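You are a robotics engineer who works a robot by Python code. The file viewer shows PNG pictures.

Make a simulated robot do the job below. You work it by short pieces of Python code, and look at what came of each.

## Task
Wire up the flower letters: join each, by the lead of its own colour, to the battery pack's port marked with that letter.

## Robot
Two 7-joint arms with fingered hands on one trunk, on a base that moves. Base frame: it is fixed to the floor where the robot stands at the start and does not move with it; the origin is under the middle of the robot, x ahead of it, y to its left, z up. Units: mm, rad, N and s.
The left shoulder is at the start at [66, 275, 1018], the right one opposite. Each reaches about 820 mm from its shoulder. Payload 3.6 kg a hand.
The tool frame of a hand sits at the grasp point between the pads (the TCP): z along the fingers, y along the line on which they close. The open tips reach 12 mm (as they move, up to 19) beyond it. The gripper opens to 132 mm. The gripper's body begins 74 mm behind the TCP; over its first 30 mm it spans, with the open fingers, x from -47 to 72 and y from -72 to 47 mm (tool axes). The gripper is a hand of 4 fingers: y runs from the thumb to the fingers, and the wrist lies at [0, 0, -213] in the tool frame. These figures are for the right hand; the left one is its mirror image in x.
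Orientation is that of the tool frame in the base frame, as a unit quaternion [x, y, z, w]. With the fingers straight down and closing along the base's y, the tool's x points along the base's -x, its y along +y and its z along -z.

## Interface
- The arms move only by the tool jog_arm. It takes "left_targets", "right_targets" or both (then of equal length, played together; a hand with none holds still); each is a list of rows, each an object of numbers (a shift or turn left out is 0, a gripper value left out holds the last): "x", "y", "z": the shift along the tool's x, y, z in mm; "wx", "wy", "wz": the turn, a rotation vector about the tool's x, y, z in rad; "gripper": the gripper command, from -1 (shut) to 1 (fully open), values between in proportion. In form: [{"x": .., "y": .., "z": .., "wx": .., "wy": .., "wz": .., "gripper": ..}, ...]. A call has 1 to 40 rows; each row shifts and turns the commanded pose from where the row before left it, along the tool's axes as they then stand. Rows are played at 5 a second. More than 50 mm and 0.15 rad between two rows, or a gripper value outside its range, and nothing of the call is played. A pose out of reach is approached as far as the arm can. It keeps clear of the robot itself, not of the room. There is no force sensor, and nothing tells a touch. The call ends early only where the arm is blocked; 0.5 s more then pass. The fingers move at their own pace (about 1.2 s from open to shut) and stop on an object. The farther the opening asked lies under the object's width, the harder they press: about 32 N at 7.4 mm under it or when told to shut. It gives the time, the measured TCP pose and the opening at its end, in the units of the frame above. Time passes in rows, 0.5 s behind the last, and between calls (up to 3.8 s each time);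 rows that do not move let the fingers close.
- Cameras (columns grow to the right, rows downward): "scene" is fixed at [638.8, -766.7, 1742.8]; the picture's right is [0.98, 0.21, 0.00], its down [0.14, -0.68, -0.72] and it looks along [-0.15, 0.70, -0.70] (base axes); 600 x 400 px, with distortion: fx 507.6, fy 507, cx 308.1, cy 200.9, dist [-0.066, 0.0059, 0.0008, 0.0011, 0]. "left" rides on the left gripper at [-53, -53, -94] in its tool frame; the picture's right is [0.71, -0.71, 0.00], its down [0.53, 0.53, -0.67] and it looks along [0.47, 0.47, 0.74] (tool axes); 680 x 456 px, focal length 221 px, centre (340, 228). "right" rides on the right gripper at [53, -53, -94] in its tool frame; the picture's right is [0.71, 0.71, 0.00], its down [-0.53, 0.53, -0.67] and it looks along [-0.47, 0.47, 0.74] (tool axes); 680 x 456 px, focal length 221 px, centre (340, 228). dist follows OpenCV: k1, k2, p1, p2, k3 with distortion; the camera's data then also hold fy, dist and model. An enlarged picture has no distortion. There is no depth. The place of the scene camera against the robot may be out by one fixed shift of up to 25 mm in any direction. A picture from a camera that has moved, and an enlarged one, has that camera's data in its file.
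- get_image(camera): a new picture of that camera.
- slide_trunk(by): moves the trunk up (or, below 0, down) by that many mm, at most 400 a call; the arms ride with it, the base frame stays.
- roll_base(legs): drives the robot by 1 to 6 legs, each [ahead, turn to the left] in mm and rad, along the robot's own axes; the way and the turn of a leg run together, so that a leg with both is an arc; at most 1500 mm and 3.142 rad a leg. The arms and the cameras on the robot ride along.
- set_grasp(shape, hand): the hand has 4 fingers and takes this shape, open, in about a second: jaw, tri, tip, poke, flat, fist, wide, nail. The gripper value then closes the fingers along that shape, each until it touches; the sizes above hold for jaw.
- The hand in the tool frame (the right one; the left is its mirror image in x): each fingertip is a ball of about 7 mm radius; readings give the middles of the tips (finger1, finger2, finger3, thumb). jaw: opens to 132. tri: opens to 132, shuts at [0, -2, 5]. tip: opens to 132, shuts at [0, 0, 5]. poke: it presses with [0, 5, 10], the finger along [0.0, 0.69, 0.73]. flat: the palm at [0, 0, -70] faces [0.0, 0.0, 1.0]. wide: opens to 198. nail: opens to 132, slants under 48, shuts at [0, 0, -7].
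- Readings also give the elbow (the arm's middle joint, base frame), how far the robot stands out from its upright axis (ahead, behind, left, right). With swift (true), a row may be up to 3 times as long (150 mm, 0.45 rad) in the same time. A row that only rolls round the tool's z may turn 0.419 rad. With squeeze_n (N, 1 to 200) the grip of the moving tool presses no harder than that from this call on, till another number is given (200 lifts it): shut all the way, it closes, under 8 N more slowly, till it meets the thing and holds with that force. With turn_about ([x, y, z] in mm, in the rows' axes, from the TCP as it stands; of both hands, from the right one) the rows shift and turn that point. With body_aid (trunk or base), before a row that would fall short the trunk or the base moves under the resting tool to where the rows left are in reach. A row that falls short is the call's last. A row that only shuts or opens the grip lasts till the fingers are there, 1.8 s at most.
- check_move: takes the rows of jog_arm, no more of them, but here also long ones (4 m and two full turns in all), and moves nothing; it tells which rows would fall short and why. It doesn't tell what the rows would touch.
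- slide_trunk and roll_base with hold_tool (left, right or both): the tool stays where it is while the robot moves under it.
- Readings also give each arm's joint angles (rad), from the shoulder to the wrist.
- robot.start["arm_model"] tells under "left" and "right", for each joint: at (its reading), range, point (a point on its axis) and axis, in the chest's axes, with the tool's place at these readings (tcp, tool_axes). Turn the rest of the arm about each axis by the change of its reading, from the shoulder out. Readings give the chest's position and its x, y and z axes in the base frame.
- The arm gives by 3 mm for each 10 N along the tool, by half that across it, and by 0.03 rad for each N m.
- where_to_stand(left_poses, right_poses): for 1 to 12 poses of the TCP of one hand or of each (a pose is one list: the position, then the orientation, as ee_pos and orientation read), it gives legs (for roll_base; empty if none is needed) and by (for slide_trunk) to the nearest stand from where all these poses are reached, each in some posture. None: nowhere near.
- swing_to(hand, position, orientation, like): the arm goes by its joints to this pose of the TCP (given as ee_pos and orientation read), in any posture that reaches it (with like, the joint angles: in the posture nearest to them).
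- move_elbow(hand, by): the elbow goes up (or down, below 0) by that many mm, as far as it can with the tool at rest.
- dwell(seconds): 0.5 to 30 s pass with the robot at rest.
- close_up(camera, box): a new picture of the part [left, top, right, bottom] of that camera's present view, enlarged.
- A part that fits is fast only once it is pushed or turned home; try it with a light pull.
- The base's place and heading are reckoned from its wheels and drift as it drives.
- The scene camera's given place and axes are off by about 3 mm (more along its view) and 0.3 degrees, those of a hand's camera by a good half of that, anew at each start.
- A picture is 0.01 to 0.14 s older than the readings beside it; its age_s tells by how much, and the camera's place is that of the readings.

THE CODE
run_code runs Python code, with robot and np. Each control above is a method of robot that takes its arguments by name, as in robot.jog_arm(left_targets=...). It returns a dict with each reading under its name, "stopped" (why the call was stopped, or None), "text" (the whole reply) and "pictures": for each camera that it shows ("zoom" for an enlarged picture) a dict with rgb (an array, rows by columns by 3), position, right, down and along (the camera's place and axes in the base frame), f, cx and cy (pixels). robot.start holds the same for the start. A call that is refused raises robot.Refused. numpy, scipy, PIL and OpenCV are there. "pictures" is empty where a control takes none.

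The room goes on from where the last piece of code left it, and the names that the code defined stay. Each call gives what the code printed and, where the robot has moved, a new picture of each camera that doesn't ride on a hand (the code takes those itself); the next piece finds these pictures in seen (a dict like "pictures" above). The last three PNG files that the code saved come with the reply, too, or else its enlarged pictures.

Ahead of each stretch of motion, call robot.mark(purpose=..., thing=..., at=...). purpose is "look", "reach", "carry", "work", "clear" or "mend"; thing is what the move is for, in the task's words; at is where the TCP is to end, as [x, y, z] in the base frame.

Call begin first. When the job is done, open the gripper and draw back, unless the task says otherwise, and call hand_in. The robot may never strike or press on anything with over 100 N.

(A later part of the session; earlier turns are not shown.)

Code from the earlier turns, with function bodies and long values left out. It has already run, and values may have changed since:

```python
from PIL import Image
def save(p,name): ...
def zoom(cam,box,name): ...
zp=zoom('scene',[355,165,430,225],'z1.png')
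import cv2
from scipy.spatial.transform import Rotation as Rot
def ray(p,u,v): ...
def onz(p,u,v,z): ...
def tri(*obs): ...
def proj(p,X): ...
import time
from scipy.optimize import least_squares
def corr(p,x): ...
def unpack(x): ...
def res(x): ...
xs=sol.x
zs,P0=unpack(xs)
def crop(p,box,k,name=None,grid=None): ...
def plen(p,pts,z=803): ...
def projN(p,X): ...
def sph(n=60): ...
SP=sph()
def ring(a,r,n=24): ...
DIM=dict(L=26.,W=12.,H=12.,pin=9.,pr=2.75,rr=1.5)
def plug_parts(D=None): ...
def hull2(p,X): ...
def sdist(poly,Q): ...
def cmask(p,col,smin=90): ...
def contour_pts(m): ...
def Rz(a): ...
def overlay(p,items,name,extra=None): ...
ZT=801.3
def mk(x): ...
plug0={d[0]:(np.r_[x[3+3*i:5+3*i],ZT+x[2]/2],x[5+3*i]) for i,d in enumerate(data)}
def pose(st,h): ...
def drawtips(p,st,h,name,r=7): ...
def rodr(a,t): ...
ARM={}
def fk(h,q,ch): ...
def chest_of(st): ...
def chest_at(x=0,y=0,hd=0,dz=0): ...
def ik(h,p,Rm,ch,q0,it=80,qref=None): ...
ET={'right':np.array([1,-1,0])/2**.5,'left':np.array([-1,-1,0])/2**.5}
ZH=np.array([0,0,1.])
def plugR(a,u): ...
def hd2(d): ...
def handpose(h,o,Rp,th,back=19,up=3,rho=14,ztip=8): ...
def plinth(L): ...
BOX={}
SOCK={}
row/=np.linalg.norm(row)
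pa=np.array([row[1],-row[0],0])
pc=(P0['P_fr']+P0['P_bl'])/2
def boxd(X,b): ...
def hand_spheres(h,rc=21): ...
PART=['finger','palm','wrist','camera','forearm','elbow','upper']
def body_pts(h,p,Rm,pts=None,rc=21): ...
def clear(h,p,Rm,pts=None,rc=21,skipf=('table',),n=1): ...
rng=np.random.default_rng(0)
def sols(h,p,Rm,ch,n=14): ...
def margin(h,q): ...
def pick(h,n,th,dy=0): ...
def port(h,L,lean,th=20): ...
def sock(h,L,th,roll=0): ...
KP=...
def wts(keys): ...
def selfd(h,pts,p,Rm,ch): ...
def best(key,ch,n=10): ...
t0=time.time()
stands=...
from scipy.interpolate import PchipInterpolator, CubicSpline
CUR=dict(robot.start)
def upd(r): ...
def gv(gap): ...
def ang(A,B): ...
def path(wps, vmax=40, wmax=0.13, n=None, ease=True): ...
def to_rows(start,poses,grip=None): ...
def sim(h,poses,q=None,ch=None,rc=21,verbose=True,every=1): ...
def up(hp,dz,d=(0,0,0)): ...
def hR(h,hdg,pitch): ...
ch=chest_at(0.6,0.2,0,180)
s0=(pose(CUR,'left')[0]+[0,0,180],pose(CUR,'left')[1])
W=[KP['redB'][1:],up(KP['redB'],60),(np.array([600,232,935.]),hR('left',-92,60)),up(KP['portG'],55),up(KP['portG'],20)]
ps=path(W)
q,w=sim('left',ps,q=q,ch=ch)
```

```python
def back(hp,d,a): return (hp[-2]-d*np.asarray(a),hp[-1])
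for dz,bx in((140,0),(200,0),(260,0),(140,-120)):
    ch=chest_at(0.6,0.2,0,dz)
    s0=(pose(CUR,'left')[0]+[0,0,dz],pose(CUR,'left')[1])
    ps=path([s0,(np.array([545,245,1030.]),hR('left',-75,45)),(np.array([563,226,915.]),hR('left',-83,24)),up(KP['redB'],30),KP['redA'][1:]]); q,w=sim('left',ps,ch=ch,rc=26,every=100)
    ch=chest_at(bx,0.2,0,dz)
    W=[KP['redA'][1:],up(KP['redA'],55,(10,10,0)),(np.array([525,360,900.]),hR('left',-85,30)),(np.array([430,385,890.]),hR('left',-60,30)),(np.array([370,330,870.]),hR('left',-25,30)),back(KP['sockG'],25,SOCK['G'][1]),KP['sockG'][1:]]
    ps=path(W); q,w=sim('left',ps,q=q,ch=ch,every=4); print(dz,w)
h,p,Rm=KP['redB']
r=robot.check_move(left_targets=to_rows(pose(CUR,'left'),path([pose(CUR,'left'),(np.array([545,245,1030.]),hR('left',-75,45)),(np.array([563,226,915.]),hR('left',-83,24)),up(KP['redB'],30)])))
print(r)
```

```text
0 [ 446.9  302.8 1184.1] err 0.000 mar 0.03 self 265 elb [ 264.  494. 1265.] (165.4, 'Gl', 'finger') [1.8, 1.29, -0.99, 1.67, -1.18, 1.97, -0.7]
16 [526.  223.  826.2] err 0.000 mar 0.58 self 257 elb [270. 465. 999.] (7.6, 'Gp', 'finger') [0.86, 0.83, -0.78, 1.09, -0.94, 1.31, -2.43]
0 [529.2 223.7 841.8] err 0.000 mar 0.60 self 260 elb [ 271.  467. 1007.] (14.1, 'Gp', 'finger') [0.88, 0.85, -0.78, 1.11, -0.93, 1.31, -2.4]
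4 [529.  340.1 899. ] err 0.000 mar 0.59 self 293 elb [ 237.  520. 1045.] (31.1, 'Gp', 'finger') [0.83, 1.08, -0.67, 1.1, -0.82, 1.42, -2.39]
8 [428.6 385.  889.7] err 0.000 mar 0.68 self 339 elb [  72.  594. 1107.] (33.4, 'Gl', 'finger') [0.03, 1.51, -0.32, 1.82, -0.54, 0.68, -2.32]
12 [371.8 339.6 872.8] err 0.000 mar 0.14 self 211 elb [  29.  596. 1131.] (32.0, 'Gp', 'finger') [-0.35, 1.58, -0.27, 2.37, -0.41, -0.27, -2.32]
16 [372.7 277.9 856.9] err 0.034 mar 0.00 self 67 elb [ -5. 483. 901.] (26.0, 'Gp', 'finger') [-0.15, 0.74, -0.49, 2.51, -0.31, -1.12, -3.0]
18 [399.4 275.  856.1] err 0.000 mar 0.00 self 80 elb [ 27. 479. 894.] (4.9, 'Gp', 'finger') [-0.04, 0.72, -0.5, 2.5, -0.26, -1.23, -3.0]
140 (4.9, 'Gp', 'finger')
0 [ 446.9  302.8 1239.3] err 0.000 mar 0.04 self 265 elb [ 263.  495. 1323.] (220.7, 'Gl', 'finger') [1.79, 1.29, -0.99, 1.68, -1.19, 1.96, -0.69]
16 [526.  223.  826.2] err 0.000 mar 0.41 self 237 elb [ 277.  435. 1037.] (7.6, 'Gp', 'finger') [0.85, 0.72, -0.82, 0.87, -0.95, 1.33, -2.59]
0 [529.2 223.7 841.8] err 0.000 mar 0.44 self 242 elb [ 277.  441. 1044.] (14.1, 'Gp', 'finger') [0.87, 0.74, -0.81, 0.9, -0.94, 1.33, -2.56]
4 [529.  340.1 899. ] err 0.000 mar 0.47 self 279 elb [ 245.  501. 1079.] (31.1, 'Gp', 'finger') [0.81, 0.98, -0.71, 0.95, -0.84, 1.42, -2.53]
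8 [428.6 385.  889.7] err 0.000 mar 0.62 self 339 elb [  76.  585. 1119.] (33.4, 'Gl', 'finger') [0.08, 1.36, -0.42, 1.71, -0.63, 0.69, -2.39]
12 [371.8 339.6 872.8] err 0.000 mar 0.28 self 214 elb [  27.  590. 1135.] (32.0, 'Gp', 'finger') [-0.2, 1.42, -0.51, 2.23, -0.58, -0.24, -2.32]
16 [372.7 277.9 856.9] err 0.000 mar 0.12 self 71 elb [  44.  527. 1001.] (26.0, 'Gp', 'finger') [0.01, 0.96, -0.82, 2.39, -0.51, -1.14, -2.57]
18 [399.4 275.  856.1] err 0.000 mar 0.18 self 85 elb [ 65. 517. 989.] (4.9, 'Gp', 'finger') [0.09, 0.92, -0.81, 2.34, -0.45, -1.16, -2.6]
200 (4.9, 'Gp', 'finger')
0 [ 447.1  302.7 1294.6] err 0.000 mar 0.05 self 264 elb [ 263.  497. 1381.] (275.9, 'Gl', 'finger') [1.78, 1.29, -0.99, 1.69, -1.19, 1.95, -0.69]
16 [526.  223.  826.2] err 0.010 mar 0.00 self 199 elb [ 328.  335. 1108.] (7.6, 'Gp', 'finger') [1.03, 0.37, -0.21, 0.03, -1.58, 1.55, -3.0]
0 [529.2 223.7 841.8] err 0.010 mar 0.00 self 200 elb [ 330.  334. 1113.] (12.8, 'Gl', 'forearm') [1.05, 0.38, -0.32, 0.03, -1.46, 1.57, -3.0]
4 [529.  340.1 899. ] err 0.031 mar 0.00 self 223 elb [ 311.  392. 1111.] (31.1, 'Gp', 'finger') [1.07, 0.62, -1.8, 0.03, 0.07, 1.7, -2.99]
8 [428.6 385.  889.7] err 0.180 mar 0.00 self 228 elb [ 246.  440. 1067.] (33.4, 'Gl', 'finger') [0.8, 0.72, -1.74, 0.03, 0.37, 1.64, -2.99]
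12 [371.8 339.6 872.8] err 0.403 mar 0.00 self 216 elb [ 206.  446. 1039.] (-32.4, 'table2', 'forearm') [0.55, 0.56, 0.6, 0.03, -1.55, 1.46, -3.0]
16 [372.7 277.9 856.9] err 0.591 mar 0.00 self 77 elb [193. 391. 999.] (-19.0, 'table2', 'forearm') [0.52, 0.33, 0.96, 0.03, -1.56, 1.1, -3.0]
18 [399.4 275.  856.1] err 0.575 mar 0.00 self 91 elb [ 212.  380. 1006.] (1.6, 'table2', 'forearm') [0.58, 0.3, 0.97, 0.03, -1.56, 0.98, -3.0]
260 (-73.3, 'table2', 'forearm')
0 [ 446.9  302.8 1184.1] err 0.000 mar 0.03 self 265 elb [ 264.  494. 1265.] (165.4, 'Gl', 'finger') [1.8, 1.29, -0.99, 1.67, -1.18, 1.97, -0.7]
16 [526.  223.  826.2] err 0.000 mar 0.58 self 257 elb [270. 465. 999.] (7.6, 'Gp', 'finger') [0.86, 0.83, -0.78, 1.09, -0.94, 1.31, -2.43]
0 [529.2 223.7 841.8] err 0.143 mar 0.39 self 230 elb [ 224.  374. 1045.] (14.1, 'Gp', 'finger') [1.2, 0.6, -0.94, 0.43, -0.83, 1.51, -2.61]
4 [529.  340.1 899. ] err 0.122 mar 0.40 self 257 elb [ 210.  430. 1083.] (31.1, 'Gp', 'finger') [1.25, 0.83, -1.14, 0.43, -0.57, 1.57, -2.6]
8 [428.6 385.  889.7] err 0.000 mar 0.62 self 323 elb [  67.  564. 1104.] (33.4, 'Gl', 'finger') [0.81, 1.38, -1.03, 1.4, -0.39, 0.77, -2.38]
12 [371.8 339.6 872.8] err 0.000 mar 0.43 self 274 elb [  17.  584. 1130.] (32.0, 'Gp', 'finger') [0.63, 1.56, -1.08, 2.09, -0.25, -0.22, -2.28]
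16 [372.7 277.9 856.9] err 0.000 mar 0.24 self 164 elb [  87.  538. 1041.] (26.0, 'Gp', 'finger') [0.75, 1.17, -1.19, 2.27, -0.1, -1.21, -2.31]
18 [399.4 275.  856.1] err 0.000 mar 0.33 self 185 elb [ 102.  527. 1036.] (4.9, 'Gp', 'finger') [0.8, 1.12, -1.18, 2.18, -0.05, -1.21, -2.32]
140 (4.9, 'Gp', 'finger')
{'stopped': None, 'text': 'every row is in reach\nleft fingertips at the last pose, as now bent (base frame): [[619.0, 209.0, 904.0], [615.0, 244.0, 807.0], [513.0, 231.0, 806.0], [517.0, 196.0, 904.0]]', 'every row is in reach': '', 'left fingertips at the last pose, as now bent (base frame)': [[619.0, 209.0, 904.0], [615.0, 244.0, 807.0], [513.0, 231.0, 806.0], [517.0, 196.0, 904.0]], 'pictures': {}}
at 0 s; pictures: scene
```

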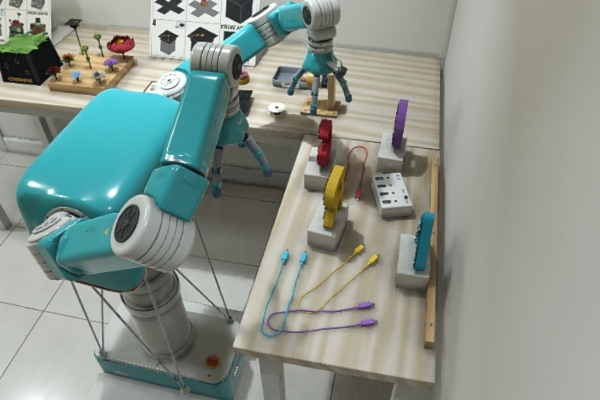

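```python
def show(r,hs=('left','right')):
    print('stopped:',r['stopped'],'t',r.get('time'))
    for h in hs:
        if h+'_ee_pos' in r: print(h,r[h+'_ee_pos'],r[h+'_orientation'],'gap',r[h+'_finger_gap'],'\n  tips',r[h+'_fingertips'],'\n  q',r[h+'_joint angles'],'elbow',r[h+'_elbow'])
    print('chest',r.get('chest position'),r.get('chest axes',[0])[0],r.get('robot x, y, heading'))
CMD={h:pose(CUR,h) for h in('left','right')}
def play(h,poses,grip=None,**kw):
    rows=to_rows(CMD[h],poses,grip)
    r=upd(robot.jog_arm(**{h+'_targets':rows},**kw))
    if r['stopped']: CMD[h]=pose(CUR,h); print(r['text'])
    else: CMD[h]=poses[-1]
    p,Rm=pose(CUR,h); print(len(rows),'rows; off',p-poses[-1][0],'rot mrad',1000*Rot.from_matrix(Rm@poses[-1][1].T).as_rotvec())
    show(r,(h,)); return r
def mark(purpose,thing,at): robot.mark(purpose=purpose,thing=thing,at=[float(v) for v in at])
mark('reach','red lead, first plug',KP['redB'][1])
r=upd(robot.slide_trunk(by=180,hold_tool='left')); show(r)
CMD={h:pose(CUR,h) for h in('left','right')}
W=[CMD['left'],(np.array([530,250,1020.]),hR('left',-72,52)),(np.array([563,226,925.]),hR('left',-83,24)),up(KP['redB'],55)]
ps=path(W); g=np.clip(np.linspace(1,-2,len(ps)),gv(38),1)
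rc=np.clip(np.linspace(76,-20,len(ps)),28,76)
q,w=sim('left',ps,rc=rc,every=1)
print(robot.check_move(left_targets=to_rows(CMD['left'],ps))['text'])
```

```text
stopped: None t 3.2
left [439.8, 307.1, 1045.2] [0.001, 1.0, 0.001, -0.001] gap 131.8 
  tips [[-72.6, 0.0, 4.6], [-0.4, 72.8, 4.9], [73.1, -0.2, 5.0], [0.1, -73.7, 5.4]] 
  q [1.407, 1.278, -1.147, 1.878, -1.398, 1.625, -0.656] elbow [239.9, 513.8, 1239.9]
right [344.4, -84.6, 1295.8] [0.0, 1.0, 0.0, -0.001] gap 131.9 
  tips [[71.9, 0.3, 4.1], [-0.4, 72.6, 5.1], [-72.1, 0.1, 4.7], [-0.5, -72.3, 5.1]] 
  q [2.04, 0.735, -0.955, 1.55, 2.149, -2.018, -0.077] elbow [300.9, -335.0, 1373.9]
chest [5.2, 0.5, 1175.8] [0.9998, 0.0, -0.0213] [0.6, 0.2, 0.0]
0 [ 446.1  303.3 1045.1] err 0.000 mar 0.42 self 277 elb [ 242.  517. 1238.] (29.1, 'Gl', 'finger') [1.39, 1.27, -1.14, 1.87, -1.41, 1.59, -0.7]
1 [ 458.4  295.7 1044.4] err 0.000 mar 0.48 self 280 elb [ 241.  518. 1234.] (31.9, 'Gl', 'finger') [1.37, 1.27, -1.12, 1.85, -1.41, 1.53, -0.79]
2 [ 473.3  286.6 1042.4] err 0.000 mar 0.57 self 285 elb [ 240.  520. 1227.] (24.6, 'Gl', 'finger') [1.33, 1.27, -1.09, 1.83, -1.41, 1.44, -0.9]
3 [ 487.6  277.7 1039.3] err 0.000 mar 0.65 self 291 elb [ 239.  522. 1218.] (10.6, 'Gl', 'finger') [1.29, 1.26, -1.06, 1.79, -1.39, 1.35, -1.02]
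4 [ 501.1  269.1 1035. ] err 0.000 mar 0.74 self 297 elb [ 239.  523. 1208.] (4.8, 'Gl', 'finger') [1.24, 1.25, -1.03, 1.75, -1.36, 1.27, -1.15]
5 [ 513.8  260.9 1029.6] err 0.000 mar 0.81 self 300 elb [ 239.  524. 1194.] (1.8, 'Gl', 'finger') [1.18, 1.23, -1.0, 1.7, -1.31, 1.19, -1.28]
6 [ 525.6  253.  1023. ] err 0.000 mar 0.87 self 300 elb [ 240.  523. 1178.] (17.4, 'Gl', 'finger') [1.12, 1.21, -0.96, 1.64, -1.24, 1.12, -1.43]
7 [ 536.   245.7 1013.8] err 0.000 mar 0.93 self 298 elb [ 242.  520. 1159.] (27.6, 'Gl', 'finger') [1.06, 1.16, -0.91, 1.57, -1.16, 1.08, -1.59]
8 [544.6 239.2 998.1] err 0.000 mar 0.95 self 293 elb [ 244.  513. 1134.] (28.7, 'Gl', 'finger') [0.98, 1.1, -0.87, 1.48, -1.07, 1.06, -1.77]
9 [552.2 233.4 977.4] err 0.000 mar 0.93 self 284 elb [ 248.  502. 1106.] (28.9, 'Gl', 'finger') [0.92, 1.02, -0.82, 1.36, -0.98, 1.08, -1.95]
10 [559.1 228.4 950.1] err 0.000 mar 0.85 self 270 elb [ 253.  484. 1076.] (35.5, 'Gl', 'palm') [0.86, 0.91, -0.77, 1.21, -0.89, 1.13, -2.15]
11 [564.1 225.5 913.3] err 0.000 mar 0.65 self 251 elb [ 258.  459. 1047.] (32.6, 'Dl', 'palm') [0.82, 0.8, -0.74, 1.01, -0.83, 1.2, -2.35]
12 [565.4 224.9 890.5] err 0.000 mar 0.56 self 240 elb [ 261.  445. 1035.] (30.1, 'pack', 'finger') [0.81, 0.74, -0.73, 0.9, -0.81, 1.23, -2.44]
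13 [565.8 224.9 881. ] err 0.000 mar 0.52 self 236 elb [ 263.  439. 1030.] (22.8, 'pack', 'finger') [0.81, 0.71, -0.72, 0.86, -0.81, 1.25, -2.48]
every row is in reach
left fingertips at the last pose, as now bent (base frame): [[620.0, 208.0, 931.0], [615.0, 243.0, 834.0], [513.0, 230.0, 834.0], [517.0, 195.0, 931.0]]
at 3 s; pictures: scene
```

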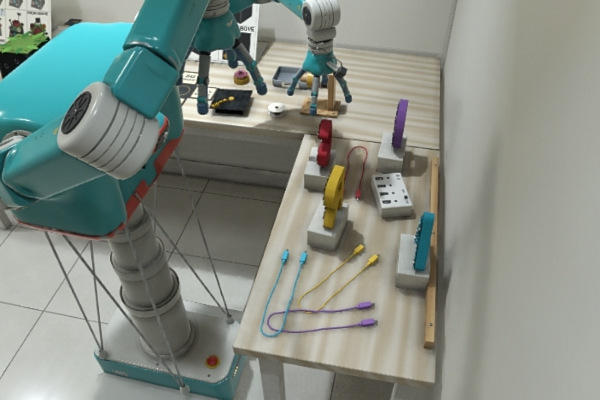

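```python
rr1=zoom('right',[200,130,440,290],'rr1.png'); rr1['cam']='R'
W=[CMD['left'],(np.array([535,250,1052.]),hR('left',-72,56)),(np.array([563,226,935.]),hR('left',-83,24)),up(KP['redB'],50)]
ps=path(W); g=[float(v) for v in np.clip(np.linspace(.7,-3.5,len(ps)),gv(38),1)]
rc=np.clip(np.linspace(76,-20,len(ps)),28,76)
q,w=sim('left',ps,rc=rc,verbose=False); print(w)
assert w[0]>12
r=play('left',ps,g)
a0=robot.get_image(camera='left')['pictures']['left']; save(a0,'a0.png')
```

```text
(19.6, 'pack', 'finger')
15 rows; off [ 0.1 -0.3  4.4] rot mrad [-1.9 -0.2  1.1]
stopped: None t 7.3
left [565.9, 224.6, 880.4] [0.266, 0.774, -0.516, 0.252] gap 37.8 
  tips [[-26.8, 0.5, 4.3], [-0.3, 25.9, 5.4], [25.8, -0.2, 5.0], [0.4, -26.2, 4.8]] 
  q [0.792, 0.696, -0.684, 0.85, -0.845, 1.258, -2.473] elbow [260.4, 436.9, 1031.2]
chest [4.2, 0.8, 1179.6] [0.9998, -0.0001, -0.0203] [0.6, 0.2, 0.0]
at 7 s; pictures: scene, rr1.png, a0.png
```

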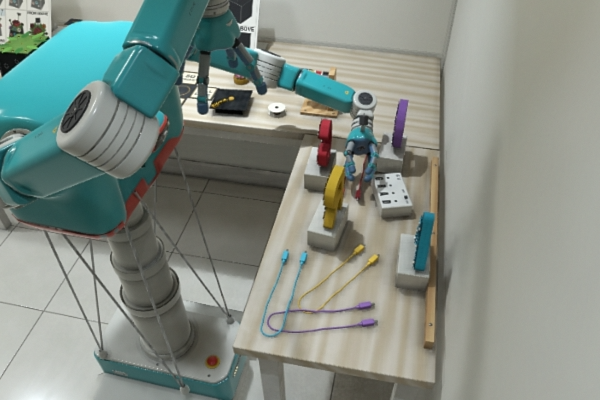

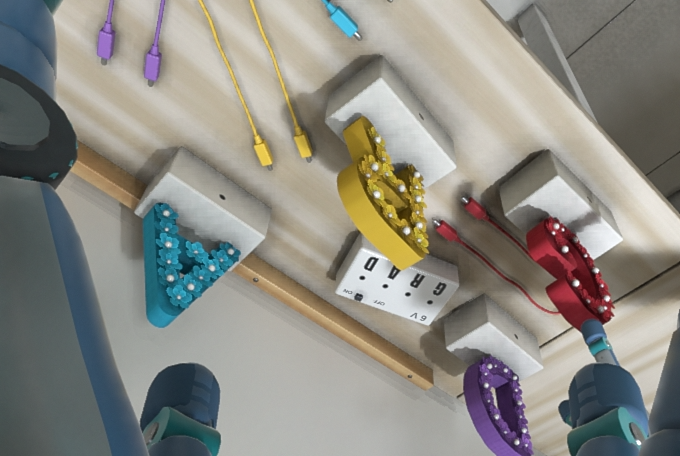

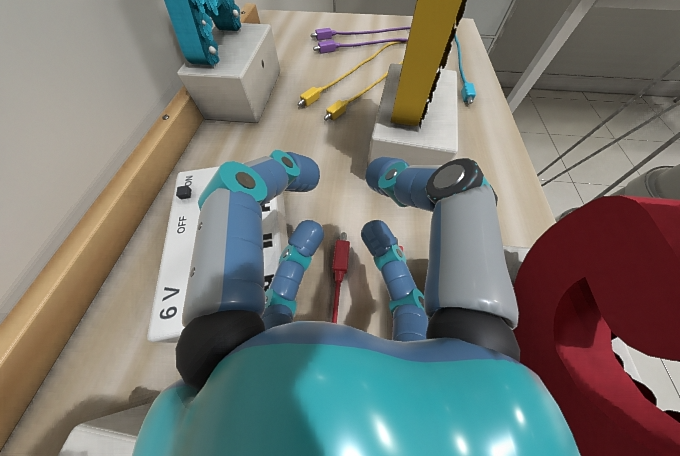

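```python
def grab(cam,box=None,name=None):
    p=(robot.close_up(camera=cam,box=[int(v) for v in box])['pictures']['zoom'] if box is not None else robot.get_image(camera=cam)['pictures'][cam])
    p=dict(p); p['cam']={'scene':'S','left':'L','right':'R'}[cam]
    if cam!='scene': p['tp'],p['tR']=pose(CUR,cam); p['tips']=np.array(CUR[cam+'_fingertips'])
    if name: save(p,name)
    return p
a1=grab('left',[190,140,490,340]); drawtips(a1,CUR,'left','a1.png')
a2=grab('left',[285,210,405,290],'a2.png')
a3=grab('scene',[315,135,415,205],'a3.png'); drawtips(corr(a3,xs),CUR,'left','a3.png')
def intool(p):
    q=dict(p); q['position']=p['tR'].T@(p['position']-p['tp'])
    for k in('right','down','along'): q[k]=p['tR'].T@p[k]
    return q
t=intool(a1); print(t['position'],np.round([t['right'],t['down'],t['along']],4).tolist())
```

```text
[-52.6 -51.8 -91.7] [[0.7075, -0.7068, -0.0012], [0.5258, 0.5275, -0.6674], [0.4724, 0.4715, 0.7448]]
at 7 s; pictures: a1.png, a2.png, a3.png
```

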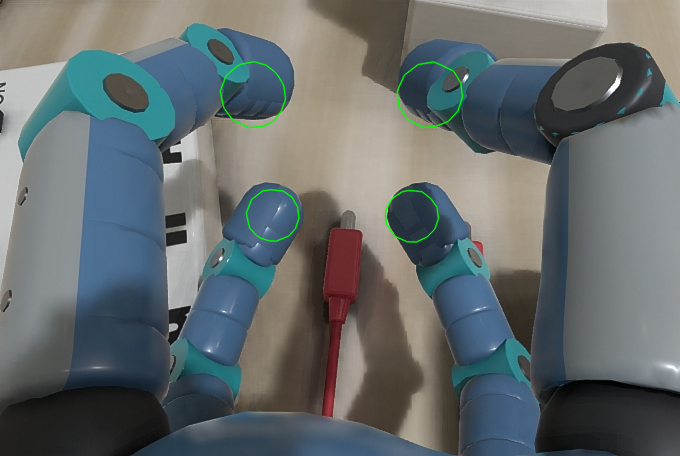

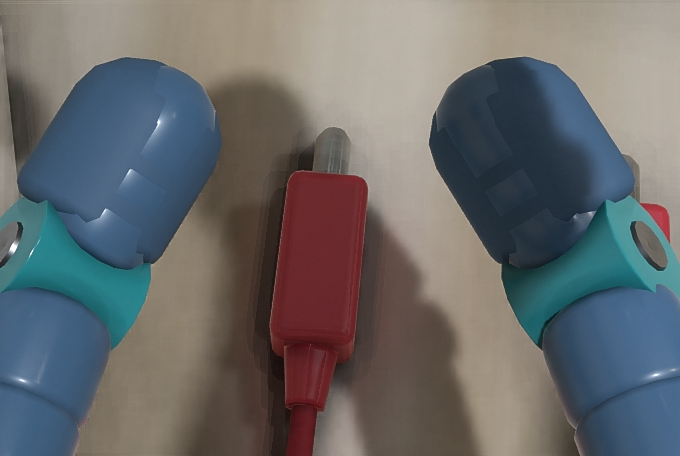

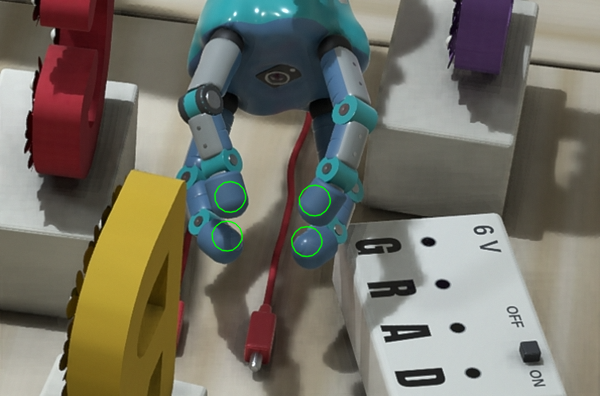

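```python
r=robot.get_image(camera='left'); print(r['text']); print(r.keys())
p=r['pictures']['left']; print(p['position'],a0['position'],a1['position'])
print([repr(v) for v in p['position']],[repr(v) for v in p['right']])
print(fk('left',np.array(CUR['left_joint angles']),chest_of(CUR))[0], CMD['left'][0])
```

```text
taken
dict_keys(['stopped', 'text', 'taken', 'pictures'])
[559.  285.3 981. ] [559.  285.3 981. ] [559.  285.3 981. ]
['np.float64(559.0)', 'np.float64(285.3)', 'np.float64(981.0)'] ['np.float64(-0.9926)', 'np.float64(-0.1217)', 'np.float64(0.0)']
[564.4 225.  882.5] [565.8 224.9 876. ]
at 7 s; pictures: none, as the robot has not moved
```

```python
r=upd(robot.dwell(seconds=0.5)); show(r)
for cam in('left','right'):
    p=grab(cam); t=intool(p); print(cam,p['position'],t['position'],np.round([t['right'],t['down'],t['along']],4).tolist())
```

```text
stopped: None t 7.8
left [565.8, 224.7, 880.3] [0.266, 0.774, -0.516, 0.252] gap 37.8 
  tips [[-26.8, 0.5, 4.3], [-0.3, 25.9, 5.4], [25.8, -0.2, 5.0], [0.4, -26.2, 4.8]] 
  q [0.791, 0.696, -0.684, 0.85, -0.845, 1.258, -2.473] elbow [260.4, 436.9, 1031.2]
right [344.2, -84.7, 1296.2] [0.0, 1.0, 0.0, 0.0] gap 131.9 
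  tips [[71.9, 0.3, 4.1], [-0.4, 72.6, 5.1], [-72.1, 0.1, 4.7], [-0.5, -72.3, 5.1]] 
  q [2.033, 0.737, -0.955, 1.562, 2.145, -2.011, -0.073] elbow [300.6, -333.9, 1375.3]
chest [4.3, 0.7, 1179.5] [0.9998, -0.0001, -0.0203] [0.6, 0.2, 0.0]
left [558.9 285.4 980.9] [-52.6 -51.8 -91.7] [[0.7076, -0.7066, -0.0014], [0.5258, 0.5277, -0.6672], [0.4722, 0.4714, 0.745]]
right [ 291.8 -138.8 1389.7] [ 52.4 -54.1 -93.5] [[0.7067, 0.7075, -0.0024], [-0.5274, 0.5246, -0.6683], [-0.4716, 0.4736, 0.7439]]
at 8 s; pictures: scene
```

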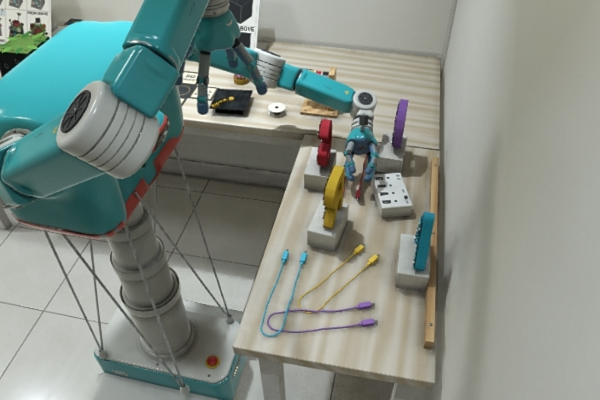

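```python
def nominal(p):
    q=dict(p); sx=1 if p['cam']=='R' else -1
    q['position']=np.array([sx*53.1,-53.1,-93.7])
    al=np.array([-sx*0.4720,0.4720,0.7446]); al/=np.linalg.norm(al); ri=np.array([1,sx,0])/2**.5
    q['along']=al;q['right']=ri;q['down']=np.cross(al,ri); return q
t=nominal(a1)
def onplane(p,u,v,ax,val):
    o,d=ray(p,u,v); return o+d*(val-o[ax])/d[ax]
print('f1 mid',onplane(t,126,93,1,-8.5),'dist',onplane(t,221,51,1,-7.5))
print('th mid',onplane(t,586,85,0,-10),'dist',onplane(t,448,80,0,-7.5))
print('f2 dist',onplane(t,215,258,0,-7.5),'mid',onplane(t,172,365,0,-8.5))
print('f3 dist',onplane(t,476,260,1,-7.5),'mid',onplane(t,526,368,1,-8.5))
t2=nominal(a2)
im=a2['rgb'].copy()
for tip in a2['tips']:
    cv2.polylines(im,[np.round(hull2(t2,tip+7*SP)*16).astype(np.int32)],True,(0,255,0),1,cv2.LINE_AA,4)
Image.fromarray(im).save('a2.png')
# fit of a capsule end to the two lower fingertips
print(a2['tips'])
def fit_flat(p,col,o0,hd0,smin=90,free_z=False,z=None,ths=(3,1.5,.7),excl=None):
    Q=contour_pts(cmask(p,col,smin))[::2]; pp=plug_parts(); x=np.r_[o0[:2],hd0,o0[2] if z is None else z]
    if excl is not None: Q=Q[~excl(Q)]
    for th in ths:
        o=np.r_[x[:2],x[3]];Rm=Rz(x[2]); sc_=np.dot(o-p['position'],p['along'])/p['f']
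        d={k:sdist(hull2(p,o+v@Rm.T),Q)*sc_ for k,v in pp.items()}
        S=Q[(abs(d['body'])<th)&(d['cone']>0.7)]
        def f(y):
            o=np.r_[y[:2],y[3] if free_z else x[3]]; return np.r_[sdist(hull2(p,o+pp['body']@Rz(y[2]).T),S)*sc_,1e-3*(y[3]-x[3])]
        s=least_squares(f,x,loss='soft_l1',f_scale=.15,diff_step=1e-6,x_scale=[1,1,.05,1]); x=s.x if free_z else np.r_[s.x[:3],x[3]]
    return np.r_[x[:2],x[3]],x[2],float(np.std(s.fun)),len(S)
o,hd_,e,n=fit_flat(a2,'red',*plug0['redB'],smin=110,ths=(5,3,1.5,.7)); print(o,np.degrees(hd_),e,n)
overlay(a2,[(o,Rz(hd_),DIM)],'a2o.png')
o,hd_,e,n=fit_flat(a2,'red',o,hd_,smin=110,free_z=True); print(o,np.degrees(hd_),e,n)
```

```text
f1 mid [-49.2  -8.5 -33.7] dist [-39.2  -7.5  -4.5]
th mid [-10.  -52.9 -38.1] dist [ -7.5 -35.4 -10.7]
f2 dist [-7.5 37.6 -8. ] mid [ -8.5  43.3 -36.1]
f3 dist [43.5 -7.5 -5. ] mid [ 52.2  -8.5 -33.3]
[[-26.8   0.5   4.3]
 [ -0.3  25.9   5.4]
 [ 25.8  -0.2   5. ]
 [  0.4 -26.2   4.8]]
[566.1 206.6 807.1] -89.36792424935757 0.15265722521021535 292
[566.  208.  810.2] -89.12051517862407 0.142484320727425 291
at 8 s; pictures: a2.png, a2o.png
```

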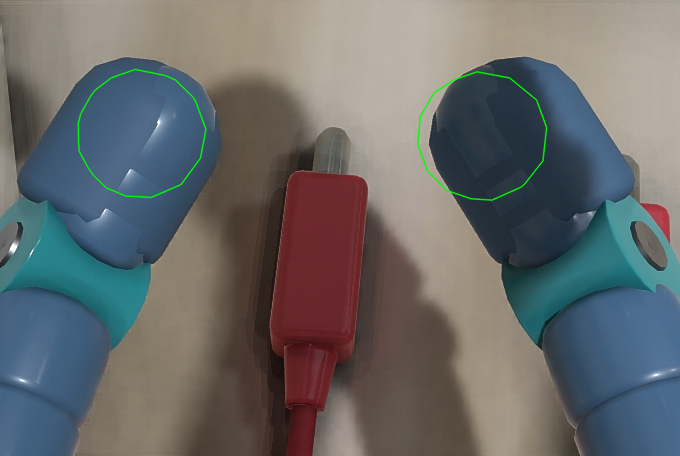

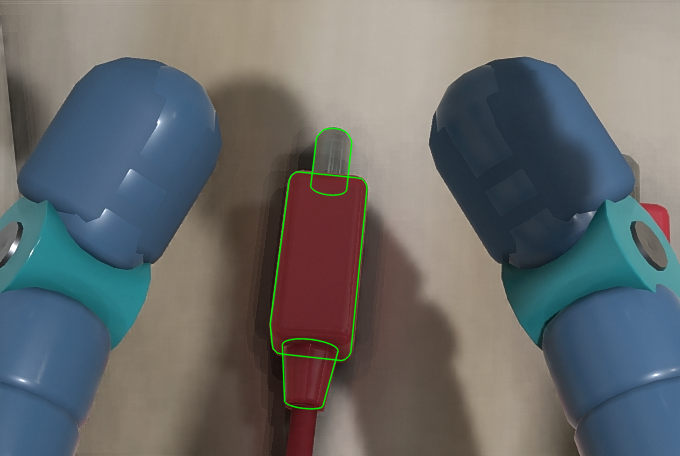

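```python
def hand_spheres(h,rc=21):
    S=[];sx=1 if h=='right' else -1
    rd_=np.interp(rc,[7,26,73],[24,40.5,73]); rm_=np.interp(rc,[7,26,73],[39,48.5,62])
    for d in([1,0],[0,1],[-1,0],[0,-1]):
        d=np.array(d,float)
        for r,z,rad in((rc+1,4.5,8.2),((rc+rd_)/2,-1,8.7),(rd_,-6.5,8.5),((2*rd_+rm_)/3,-16,8.3),((rd_+2*rm_)/3,-26,8.3),(rm_,-35,10.3),((2*rm_+35)/3,-50,10),((rm_+70)/3,-65,10),(35,-82,12)):
            S.append((*(d*r),z,rad,0))
    S+=[(0,0,-102,39,1),(0,0,-135,33,1),(0,0,-165,36,1),(0,0,-213,48,2),(sx*58,-58,-102,21,3),(sx*40,-40,-112,16,3)]
    return np.array(S)
def handpose(h,o,Rp,th,back=20,up=3,rho=12.8,ztip=5):
    th=np.radians(th); a,u=Rp[:,0],Rp[:,2]
    z=np.cos(th)*a-np.sin(th)*u; e=np.sin(th)*a+np.cos(th)*u
    Rm=np.stack([e,np.cross(z,e),z],1)@np.stack([ET[h],np.cross(ZH,ET[h]),ZH],0)
    return o-back*a+up*u+rho*e-ztip*z,Rm
oS,hS,e,n=fit_flat(corr(zp,xs),'red',*plug0['redB'],smin=110,ths=(4,2,1,.7)); print('scene frame',oS,np.degrees(hS),e,n)
print('pack corner',onz(corr(zp,xs),163,66,838.2))
for nm,(u,v),z in(('P_bl',(149,338),838.2),('switch',(182,190),845),('R_tfl',(458,153),852.8),('R_tbl',(371,139),852.8),('A_sock',(264,64),837)): print(nm,onz(a0,u,v,z),P0.get(nm))
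for th in(30,35,40):
  for psi in(12,16,20,24):
    Rp=Rz(hS+np.radians(psi)); g=oS-20*Rz(hS)[:,0]
    p,Rm=handpose('left',g,Rp,th,back=0,rho=15)
    X,rad,k=body_pts('left',p,Rm,None,21.2)
    print(th,psi,clear('left',p,Rm,rc=21.2,n=3),'lowest by sphere',(X[9:18,2]-rad[9:18]-ZT).round(1))
```

```text
scene frame [568.4 204.4 807.1] -87.89930158611408 0.3157192131261556 75
pack corner [595.9 268.5 838.2]
P_bl [669.1 294.2 838.2] [671.2 295.1 838.2]
switch [692.4 194.7 845. ] [691.8 196.2 844.6]
R_tfl [481.6 137.5 852.8] [485.9 137.5 852.8]
R_tbl [551.9 129.7 852.8] None
A_sock [688.7  -6.7 837. ] [690.6  -2.4 837. ]
30 12 [(-1.6, 'pack', 'finger'), (23.6, 'Gp', 'finger'), (25.7, 'Dp', 'finger')] lowest by sphere [ 0.2 -1.5 -3.2 -0.3  2.8  3.3 13.3 23.1 31.9]
30 16 [(2.1, 'pack', 'finger'), (18.6, 'Gp', 'finger'), (24.8, 'Gl', 'palm')] lowest by sphere [ 0.2 -1.5 -3.2 -0.3  2.8  3.3 13.3 23.1 31.9]
30 20 [(4.8, 'pack', 'finger'), (13.8, 'Gp', 'palm'), (15.3, 'Gl', 'palm')] lowest by sphere [ 0.2 -1.5 -3.2 -0.3  2.8  3.3 13.3 23.1 31.9]
30 24 [(5.7, 'Gl', 'palm'), (7.8, 'pack', 'finger'), (9.0, 'Gp', 'palm')] lowest by sphere [ 0.2 -1.5 -3.2 -0.3  2.8  3.3 13.3 23.1 31.9]
35 12 [(-2.0, 'pack', 'finger'), (24.3, 'Gp', 'finger'), (26.9, 'Dp', 'finger')] lowest by sphere [ 0.3 -0.8 -1.9  1.9  5.8  7.  18.1 28.8 38.7]
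35 16 [(1.7, 'pack', 'finger'), (19.6, 'Gp', 'finger'), (23.6, 'Gl', 'palm')] lowest by sphere [ 0.3 -0.8 -1.9  1.9  5.8  7.  18.1 28.8 38.7]
35 20 [(4.7, 'pack', 'finger'), (14.4, 'Gl', 'palm'), (15.0, 'Gp', 'finger')] lowest by sphere [ 0.3 -0.8 -1.9  1.9  5.8  7.  18.1 28.8 38.7]
35 24 [(5.3, 'Gl', 'palm'), (7.6, 'pack', 'finger'), (10.7, 'Gp', 'finger')] lowest by sphere [ 0.3 -0.8 -1.9  1.9  5.8  7.  18.1 28.8 38.7]
40 12 [(-2.7, 'pack', 'finger'), (25.6, 'Gp', 'finger'), (28.6, 'Gl', 'wrist')] lowest by sphere [ 0.4 -0.1 -0.5  4.   8.7 10.7 22.7 34.3 45.3]
40 16 [(1.0, 'pack', 'finger'), (18.9, 'Gl', 'wrist'), (21.2, 'Gp', 'finger')] lowest by sphere [ 0.4 -0.1 -0.5  4.   8.7 10.7 22.7 34.3 45.3]
40 20 [(4.6, 'pack', 'finger'), (9.1, 'Gl', 'wrist'), (17.0, 'Gp', 'finger')] lowest by sphere [ 0.4 -0.1 -0.5  4.   8.7 10.7 22.7 34.3 45.3]
40 24 [(-0.5, 'Gl', 'wrist'), (7.4, 'pack', 'finger'), (13.0, 'Gp', 'finger')] lowest by sphere [ 0.4 -0.1 -0.5  4.   8.7 10.7 22.7 34.3 45.3]
at 8 s; pictures: none, as the robot has not moved
```

```python
MOUNT={'L':np.array([-1.5,0,0]),'R':np.zeros(3)}  # right, down, along
def calib(p,tp=None,tR=None):
    q=nominal(p); q['position']=q['position']+np.array([q['right'],q['down'],q['along']]).T@MOUNT[p['cam']]
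    tp=p['tp'] if tp is None else tp; tR=p['tR'] if tR is None else tR
    q['position']=tp+tR@q['position']
    for k in('right','down','along'): q[k]=tR@q[k]
    return q
def sync(h): CMD[h]=pose(CUR,h)
sync('left')
o,hd_,e,n=fit_flat(calib(a2),'red',*plug0['redB'],smin=110,ths=(5,3,1.5,.7)); print(o,np.degrees(hd_))
def grasp_pose(h,o,hd_,th,psi,back=20,rho=15,up=3): return handpose(h,o-back*Rz(hd_)[:,0],Rz(hd_+np.radians(psi)),th,back=0,rho=rho,up=up)
G=grasp_pose('left',o,hd_,40,19)
ps=path([CMD['left'],up(G,17)],wmax=.1)
print(sim('left',ps,rc=24))
r=play('left',ps,gv(29))
b1=grab('left',[280,185,410,275],'b1.png'); b0=grab('left',None,'b0.png')
b2=grab('scene',[315,145,415,211],'b2.png')
```

```text
[567.  207.3 807.1] -89.50820601689276
0 [566.  224.5 877.2] err 0.000 mar 0.55 self 234 elb [ 259.  438. 1030.] (10.8, 'pack', 'finger') [0.79, 0.7, -0.7, 0.87, -0.86, 1.23, -2.45]
1 [566.5 224.  871.1] err 0.000 mar 0.62 self 238 elb [ 255.  446. 1031.] (7.3, 'pack', 'finger') [0.78, 0.73, -0.72, 0.94, -0.9, 1.15, -2.38]
2 [567.1 223.5 863.5] err 0.000 mar 0.71 self 243 elb [ 251.  454. 1034.] (3.5, 'pack', 'finger') [0.77, 0.76, -0.76, 1.02, -0.95, 1.06, -2.29]
3 [567.7 222.9 855.9] err 0.000 mar 0.81 self 248 elb [ 248.  461. 1039.] (0.9, 'pack', 'finger') [0.78, 0.79, -0.81, 1.1, -1.02, 0.98, -2.19]
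4 [568.2 222.3 848.3] err 0.000 mar 0.92 self 252 elb [ 248.  466. 1045.] (1.0, 'pack', 'finger') [0.79, 0.82, -0.86, 1.16, -1.08, 0.91, -2.08]
5 [568.6 222.  843.7] err 0.000 mar 0.99 self 254 elb [ 249.  468. 1049.] (2.0, 'pack', 'finger') [0.8, 0.83, -0.9, 1.19, -1.13, 0.87, -2.01]
6 [568.7 221.9 841.8] err 0.000 mar 1.02 self 255 elb [ 250.  468. 1051.] (2.4, 'pack', 'finger') [0.81, 0.84, -0.91, 1.2, -1.15, 0.85, -1.98]
(array([ 0.8,  0.8, -0.9,  1.2, -1.1,  0.9, -2. ]), (0.9, 'pack', 'finger'))
7 rows; off [-0.5 -1.9 -1. ] rot mrad [-3.2 -3.9  3.1]
stopped: None t 9.5
left [568.2, 220.0, 840.8] [0.199, 0.883, -0.358, 0.228] gap 28.8 
  tips [[-21.0, -0.3, 4.7], [-0.2, 22.0, 5.4], [21.2, 0.1, 5.4], [0.4, -22.1, 4.5]] 
  q [0.801, 0.841, -0.909, 1.22, -1.159, 0.841, -1.967] elbow [249.6, 470.7, 1051.0]
chest [4.2, 0.7, 1179.5] [0.9998, 0.0, -0.0203] [0.6, 0.2, 0.0]
at 10 s; pictures: scene, b1.png, b0.png, b2.png
```

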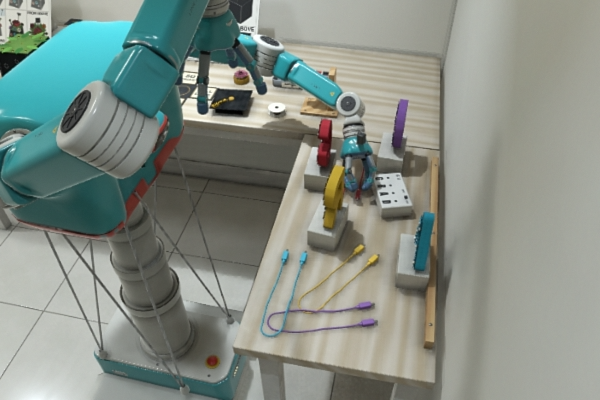

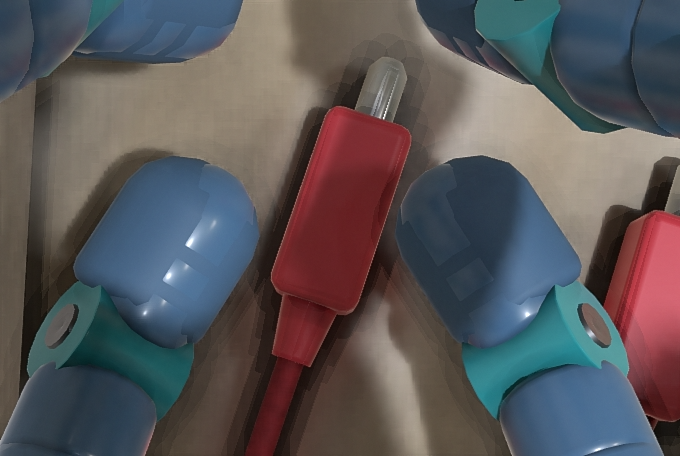

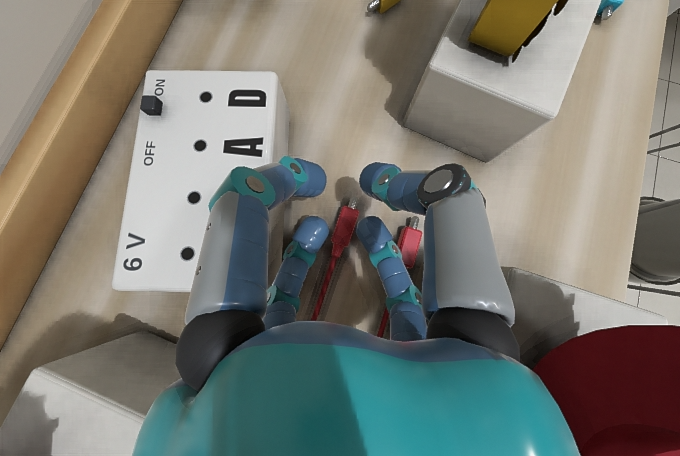

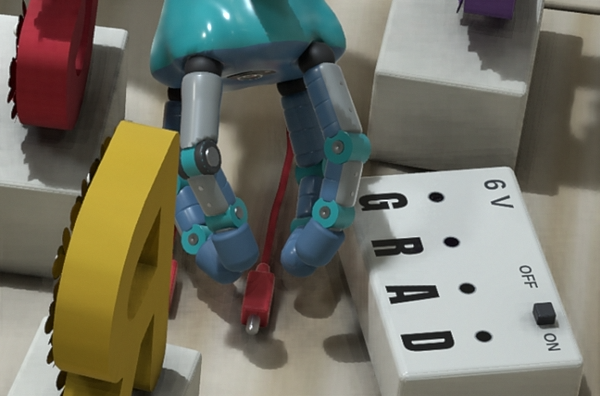

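```python
b3=grab('left',[100,60,300,300],'b3.png')
print(intool(b1)['position'])
for nm,pp_ in(('calib',calib(b1)),('given',b1)):
    o,hd_,e,n=fit_flat(pp_,'red',np.array([567,207.3,807.1]),np.radians(-89.5),smin=110,ths=(5,3,1.5,.7)); print(nm,o,np.degrees(hd_),e,n)
    o2,hd2_,e,n=fit_flat(pp_,'red',o,hd_,smin=110,free_z=True); print('  free',o2,np.degrees(hd2_),e,n)
o,hd_,e,n=fit_flat(calib(b1),'red',o,hd_,smin=110)
tp,tR=pose(CUR,'left')
circ=[]
def ballring(p,X,r=7):
    d=X-p['position']; d/=np.linalg.norm(d); a=np.cross(d,[0.3,0.2,1]); a/=np.linalg.norm(a); b=np.cross(d,a); t=np.linspace(0,2*np.pi,40)[:,None]
    return X+r*(a*np.cos(t)+b*np.sin(t))
tips=[tp+tR@t for t in b1['tips']]; print(np.array(tips))
overlay(calib(b1),[(o,Rz(hd_),DIM)],'b1o.png',[ballring(calib(b1),X) for X in tips])
overlay(corr(b2,xs),[(oS,Rz(hS),DIM)],'b2o.png',[ballring(corr(b2,xs),X) for X in tips])
```

```text
[-55.8 -52.4 -92.5]
calib [566.5 207.3 807.1] -87.55458604989215 0.2223291043406205 238
  free [566.2 208.9 813.8] -88.47993115245768 0.16939441503084005 266
given [567.9 205.9 807.1] -87.52415139506789 0.2245659578116456 232
  free [567.6 207.6 814.1] -88.5713247438715 0.16949729912695324 266
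[[586.4 212.4 849.4]
 [581.1 230.7 825.5]
 [552.3 220.2 825.7]
 [557.7 202.1 849.7]]
at 10 s; pictures: b3.png, b1o.png, b2o.png
```

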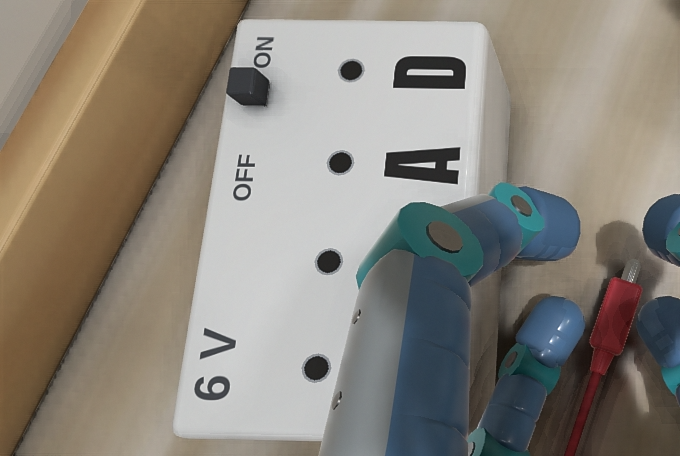

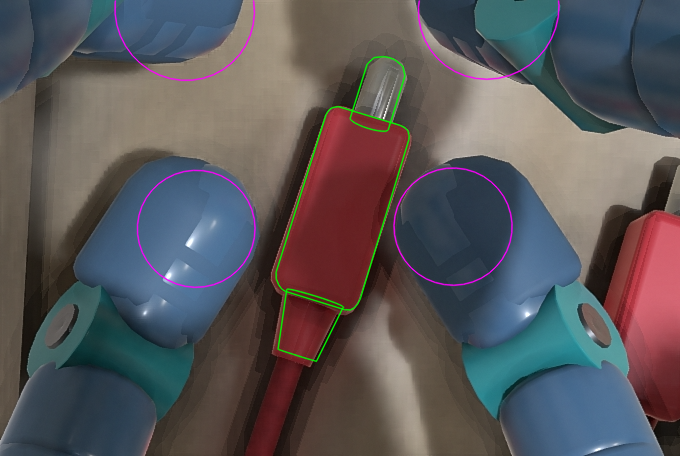

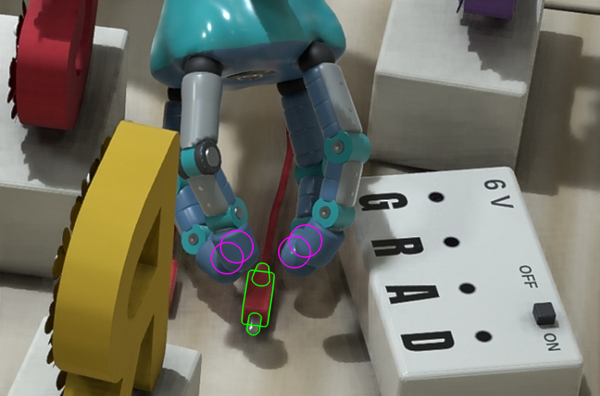

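```python
DIM.update(L=26.,W=12.,H=12.,pin=9.7,pr=2.8)
MOUNT['L']=np.array([-1.5,1.2,0])
o,hd_,e,n=fit_flat(calib(b1),'red',o,hd_,smin=110,free_z=True); print(o,np.degrees(hd_),e,n)
o,hd_,e,n=fit_flat(calib(b1),'red',o,hd_,smin=110,z=808); print(o,np.degrees(hd_),e,n)
def lower_mid(h,st=None):
    st=st or CUR; tp,tR=pose(st,h); T=np.array(st[h+'_fingertips']); return tp+tR@((T[1]+T[2])/2)
tgt=o-20.5*Rz(hd_)[:,0]; tgt[2]=808.5
d=tgt-lower_mid('left'); print(d)
p0,R0=CMD['left']
r=play('left',[(p0+[d[0],d[1],d[2]*.35],R0),(p0+[d[0],d[1],d[2]*.8],R0),(p0+d,R0)])
c1=grab('left',[280,185,410,275],'c1.png'); c2=grab('scene',[315,145,415,211],'c2.png')
print(lower_mid('left'))
o1,h1,e,n=fit_flat(calib(c1),'red',o,hd_,smin=110,free_z=True); print(o1,np.degrees(h1),e,n)
```

```text
[566.  208.8 808.5] -88.47942411625121 0.17789703567326917 268
[566.  208.7 808. ] -88.47593283735152 0.17361447082205791 269
[ -1.2   3.8 -17.1]
3 rows; off [-0.2 -1.  -0.1] rot mrad [-5.  -1.   3.7]
stopped: None t 10.4
left [567.3, 224.6, 824.6] [0.198, 0.883, -0.359, 0.227] gap 28.8 
  tips [[-21.0, -0.3, 4.7], [-0.2, 22.0, 5.4], [21.2, 0.1, 5.4], [0.4, -22.1, 4.5]] 
  q [0.778, 0.82, -0.901, 1.178, -1.148, 0.843, -2.021] elbow [242.6, 467.8, 1042.4]
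chest [4.2, 0.8, 1179.5] [0.9998, 0.0, -0.0202] [0.6, 0.2, 0.0]
[565.8 230.  809.4]
[567.6 210.6 815. ] -85.5228012592346 0.3631080573048953 334
at 10 s; pictures: scene, c1.png, c2.png
```

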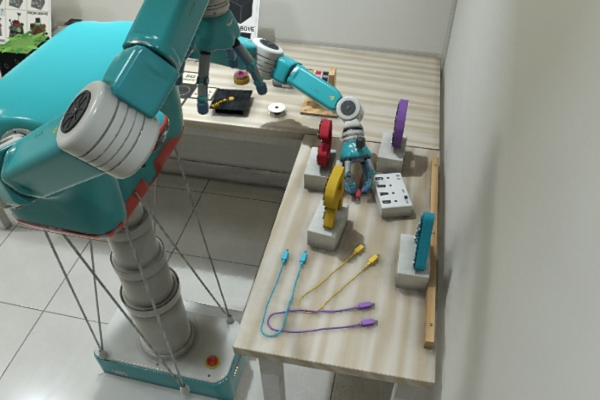

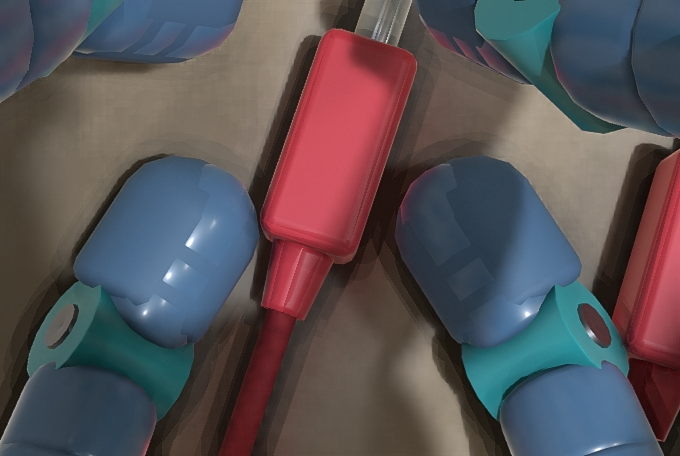

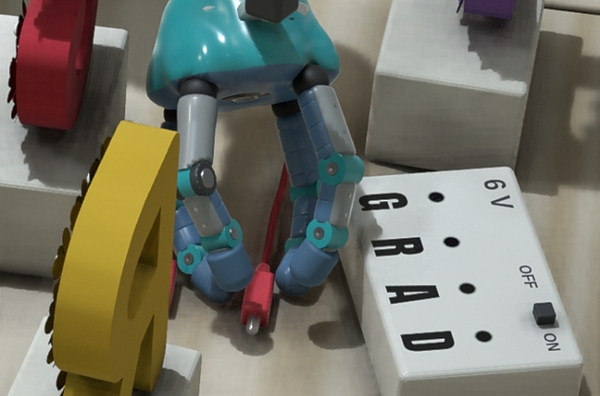

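```python
m=cmask(c1,'red',110); im=c1['rgb'].copy(); Q=contour_pts(m).astype(int); im[Q[:,1],Q[:,0]]=[255,255,0]
cc=dict(calib(c1),rgb=im)
tp,tR=pose(CUR,'left'); tips=[tp+tR@t for t in c1['tips']]
overlay(cc,[(o1,Rz(h1),DIM)],'c1o.png',[ballring(cc,X) for X in tips])
o1,h1,e,n=fit_flat(calib(c1),'red',o,hd_,smin=125,free_z=True,ths=(3,2,1.5,.7,.5)); print(o1,np.degrees(h1),e,n)
overlay(calib(c1),[(o1,Rz(h1),DIM)],'c1p.png',[ballring(cc,X) for X in tips])
```

```text
[567.5 208.  806.8] -88.18597100029339 0.14720194140583673 339
at 10 s; pictures: c1o.png, c1p.png
```

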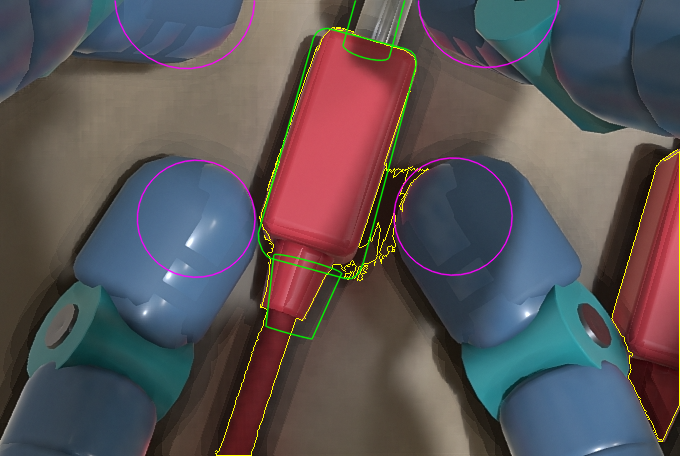

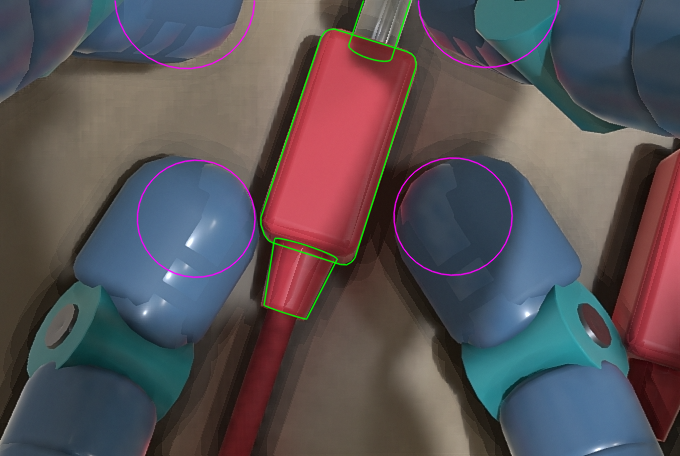

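```python
p0,R0=CMD['left']; p1=p0+[0.2,-2.2,-2.3]
r=play('left',[(p1,R0),(p1,R0)],[None,-1])
d1=grab('left',[280,165,410,275],'d1.png'); d2=grab('scene',[315,145,415,211],'d2.png')
print(lower_mid('left'))
```

```text
2 rows; off [-0.6 -2.3 -0.3] rot mrad [-3.2 -3.9  3.1]
stopped: None t 12.3
left [567.1, 221.1, 822.1] [0.199, 0.883, -0.358, 0.228] gap 6.1 
  tips [[-6.7, -0.6, 4.6], [-0.1, 12.6, 4.3], [14.5, 0.7, 4.4], [0.1, 1.4, 0.9]] 
  q [0.778, 0.815, -0.904, 1.178, -1.152, 0.84, -2.018] elbow [247.3, 466.3, 1040.3]
chest [4.3, 0.7, 1179.5] [0.9998, 0.0, -0.0203] [0.6, 0.2, 0.0]
[565.8 223.7 811.8]
at 12 s; pictures: scene, d1.png, d2.png
```

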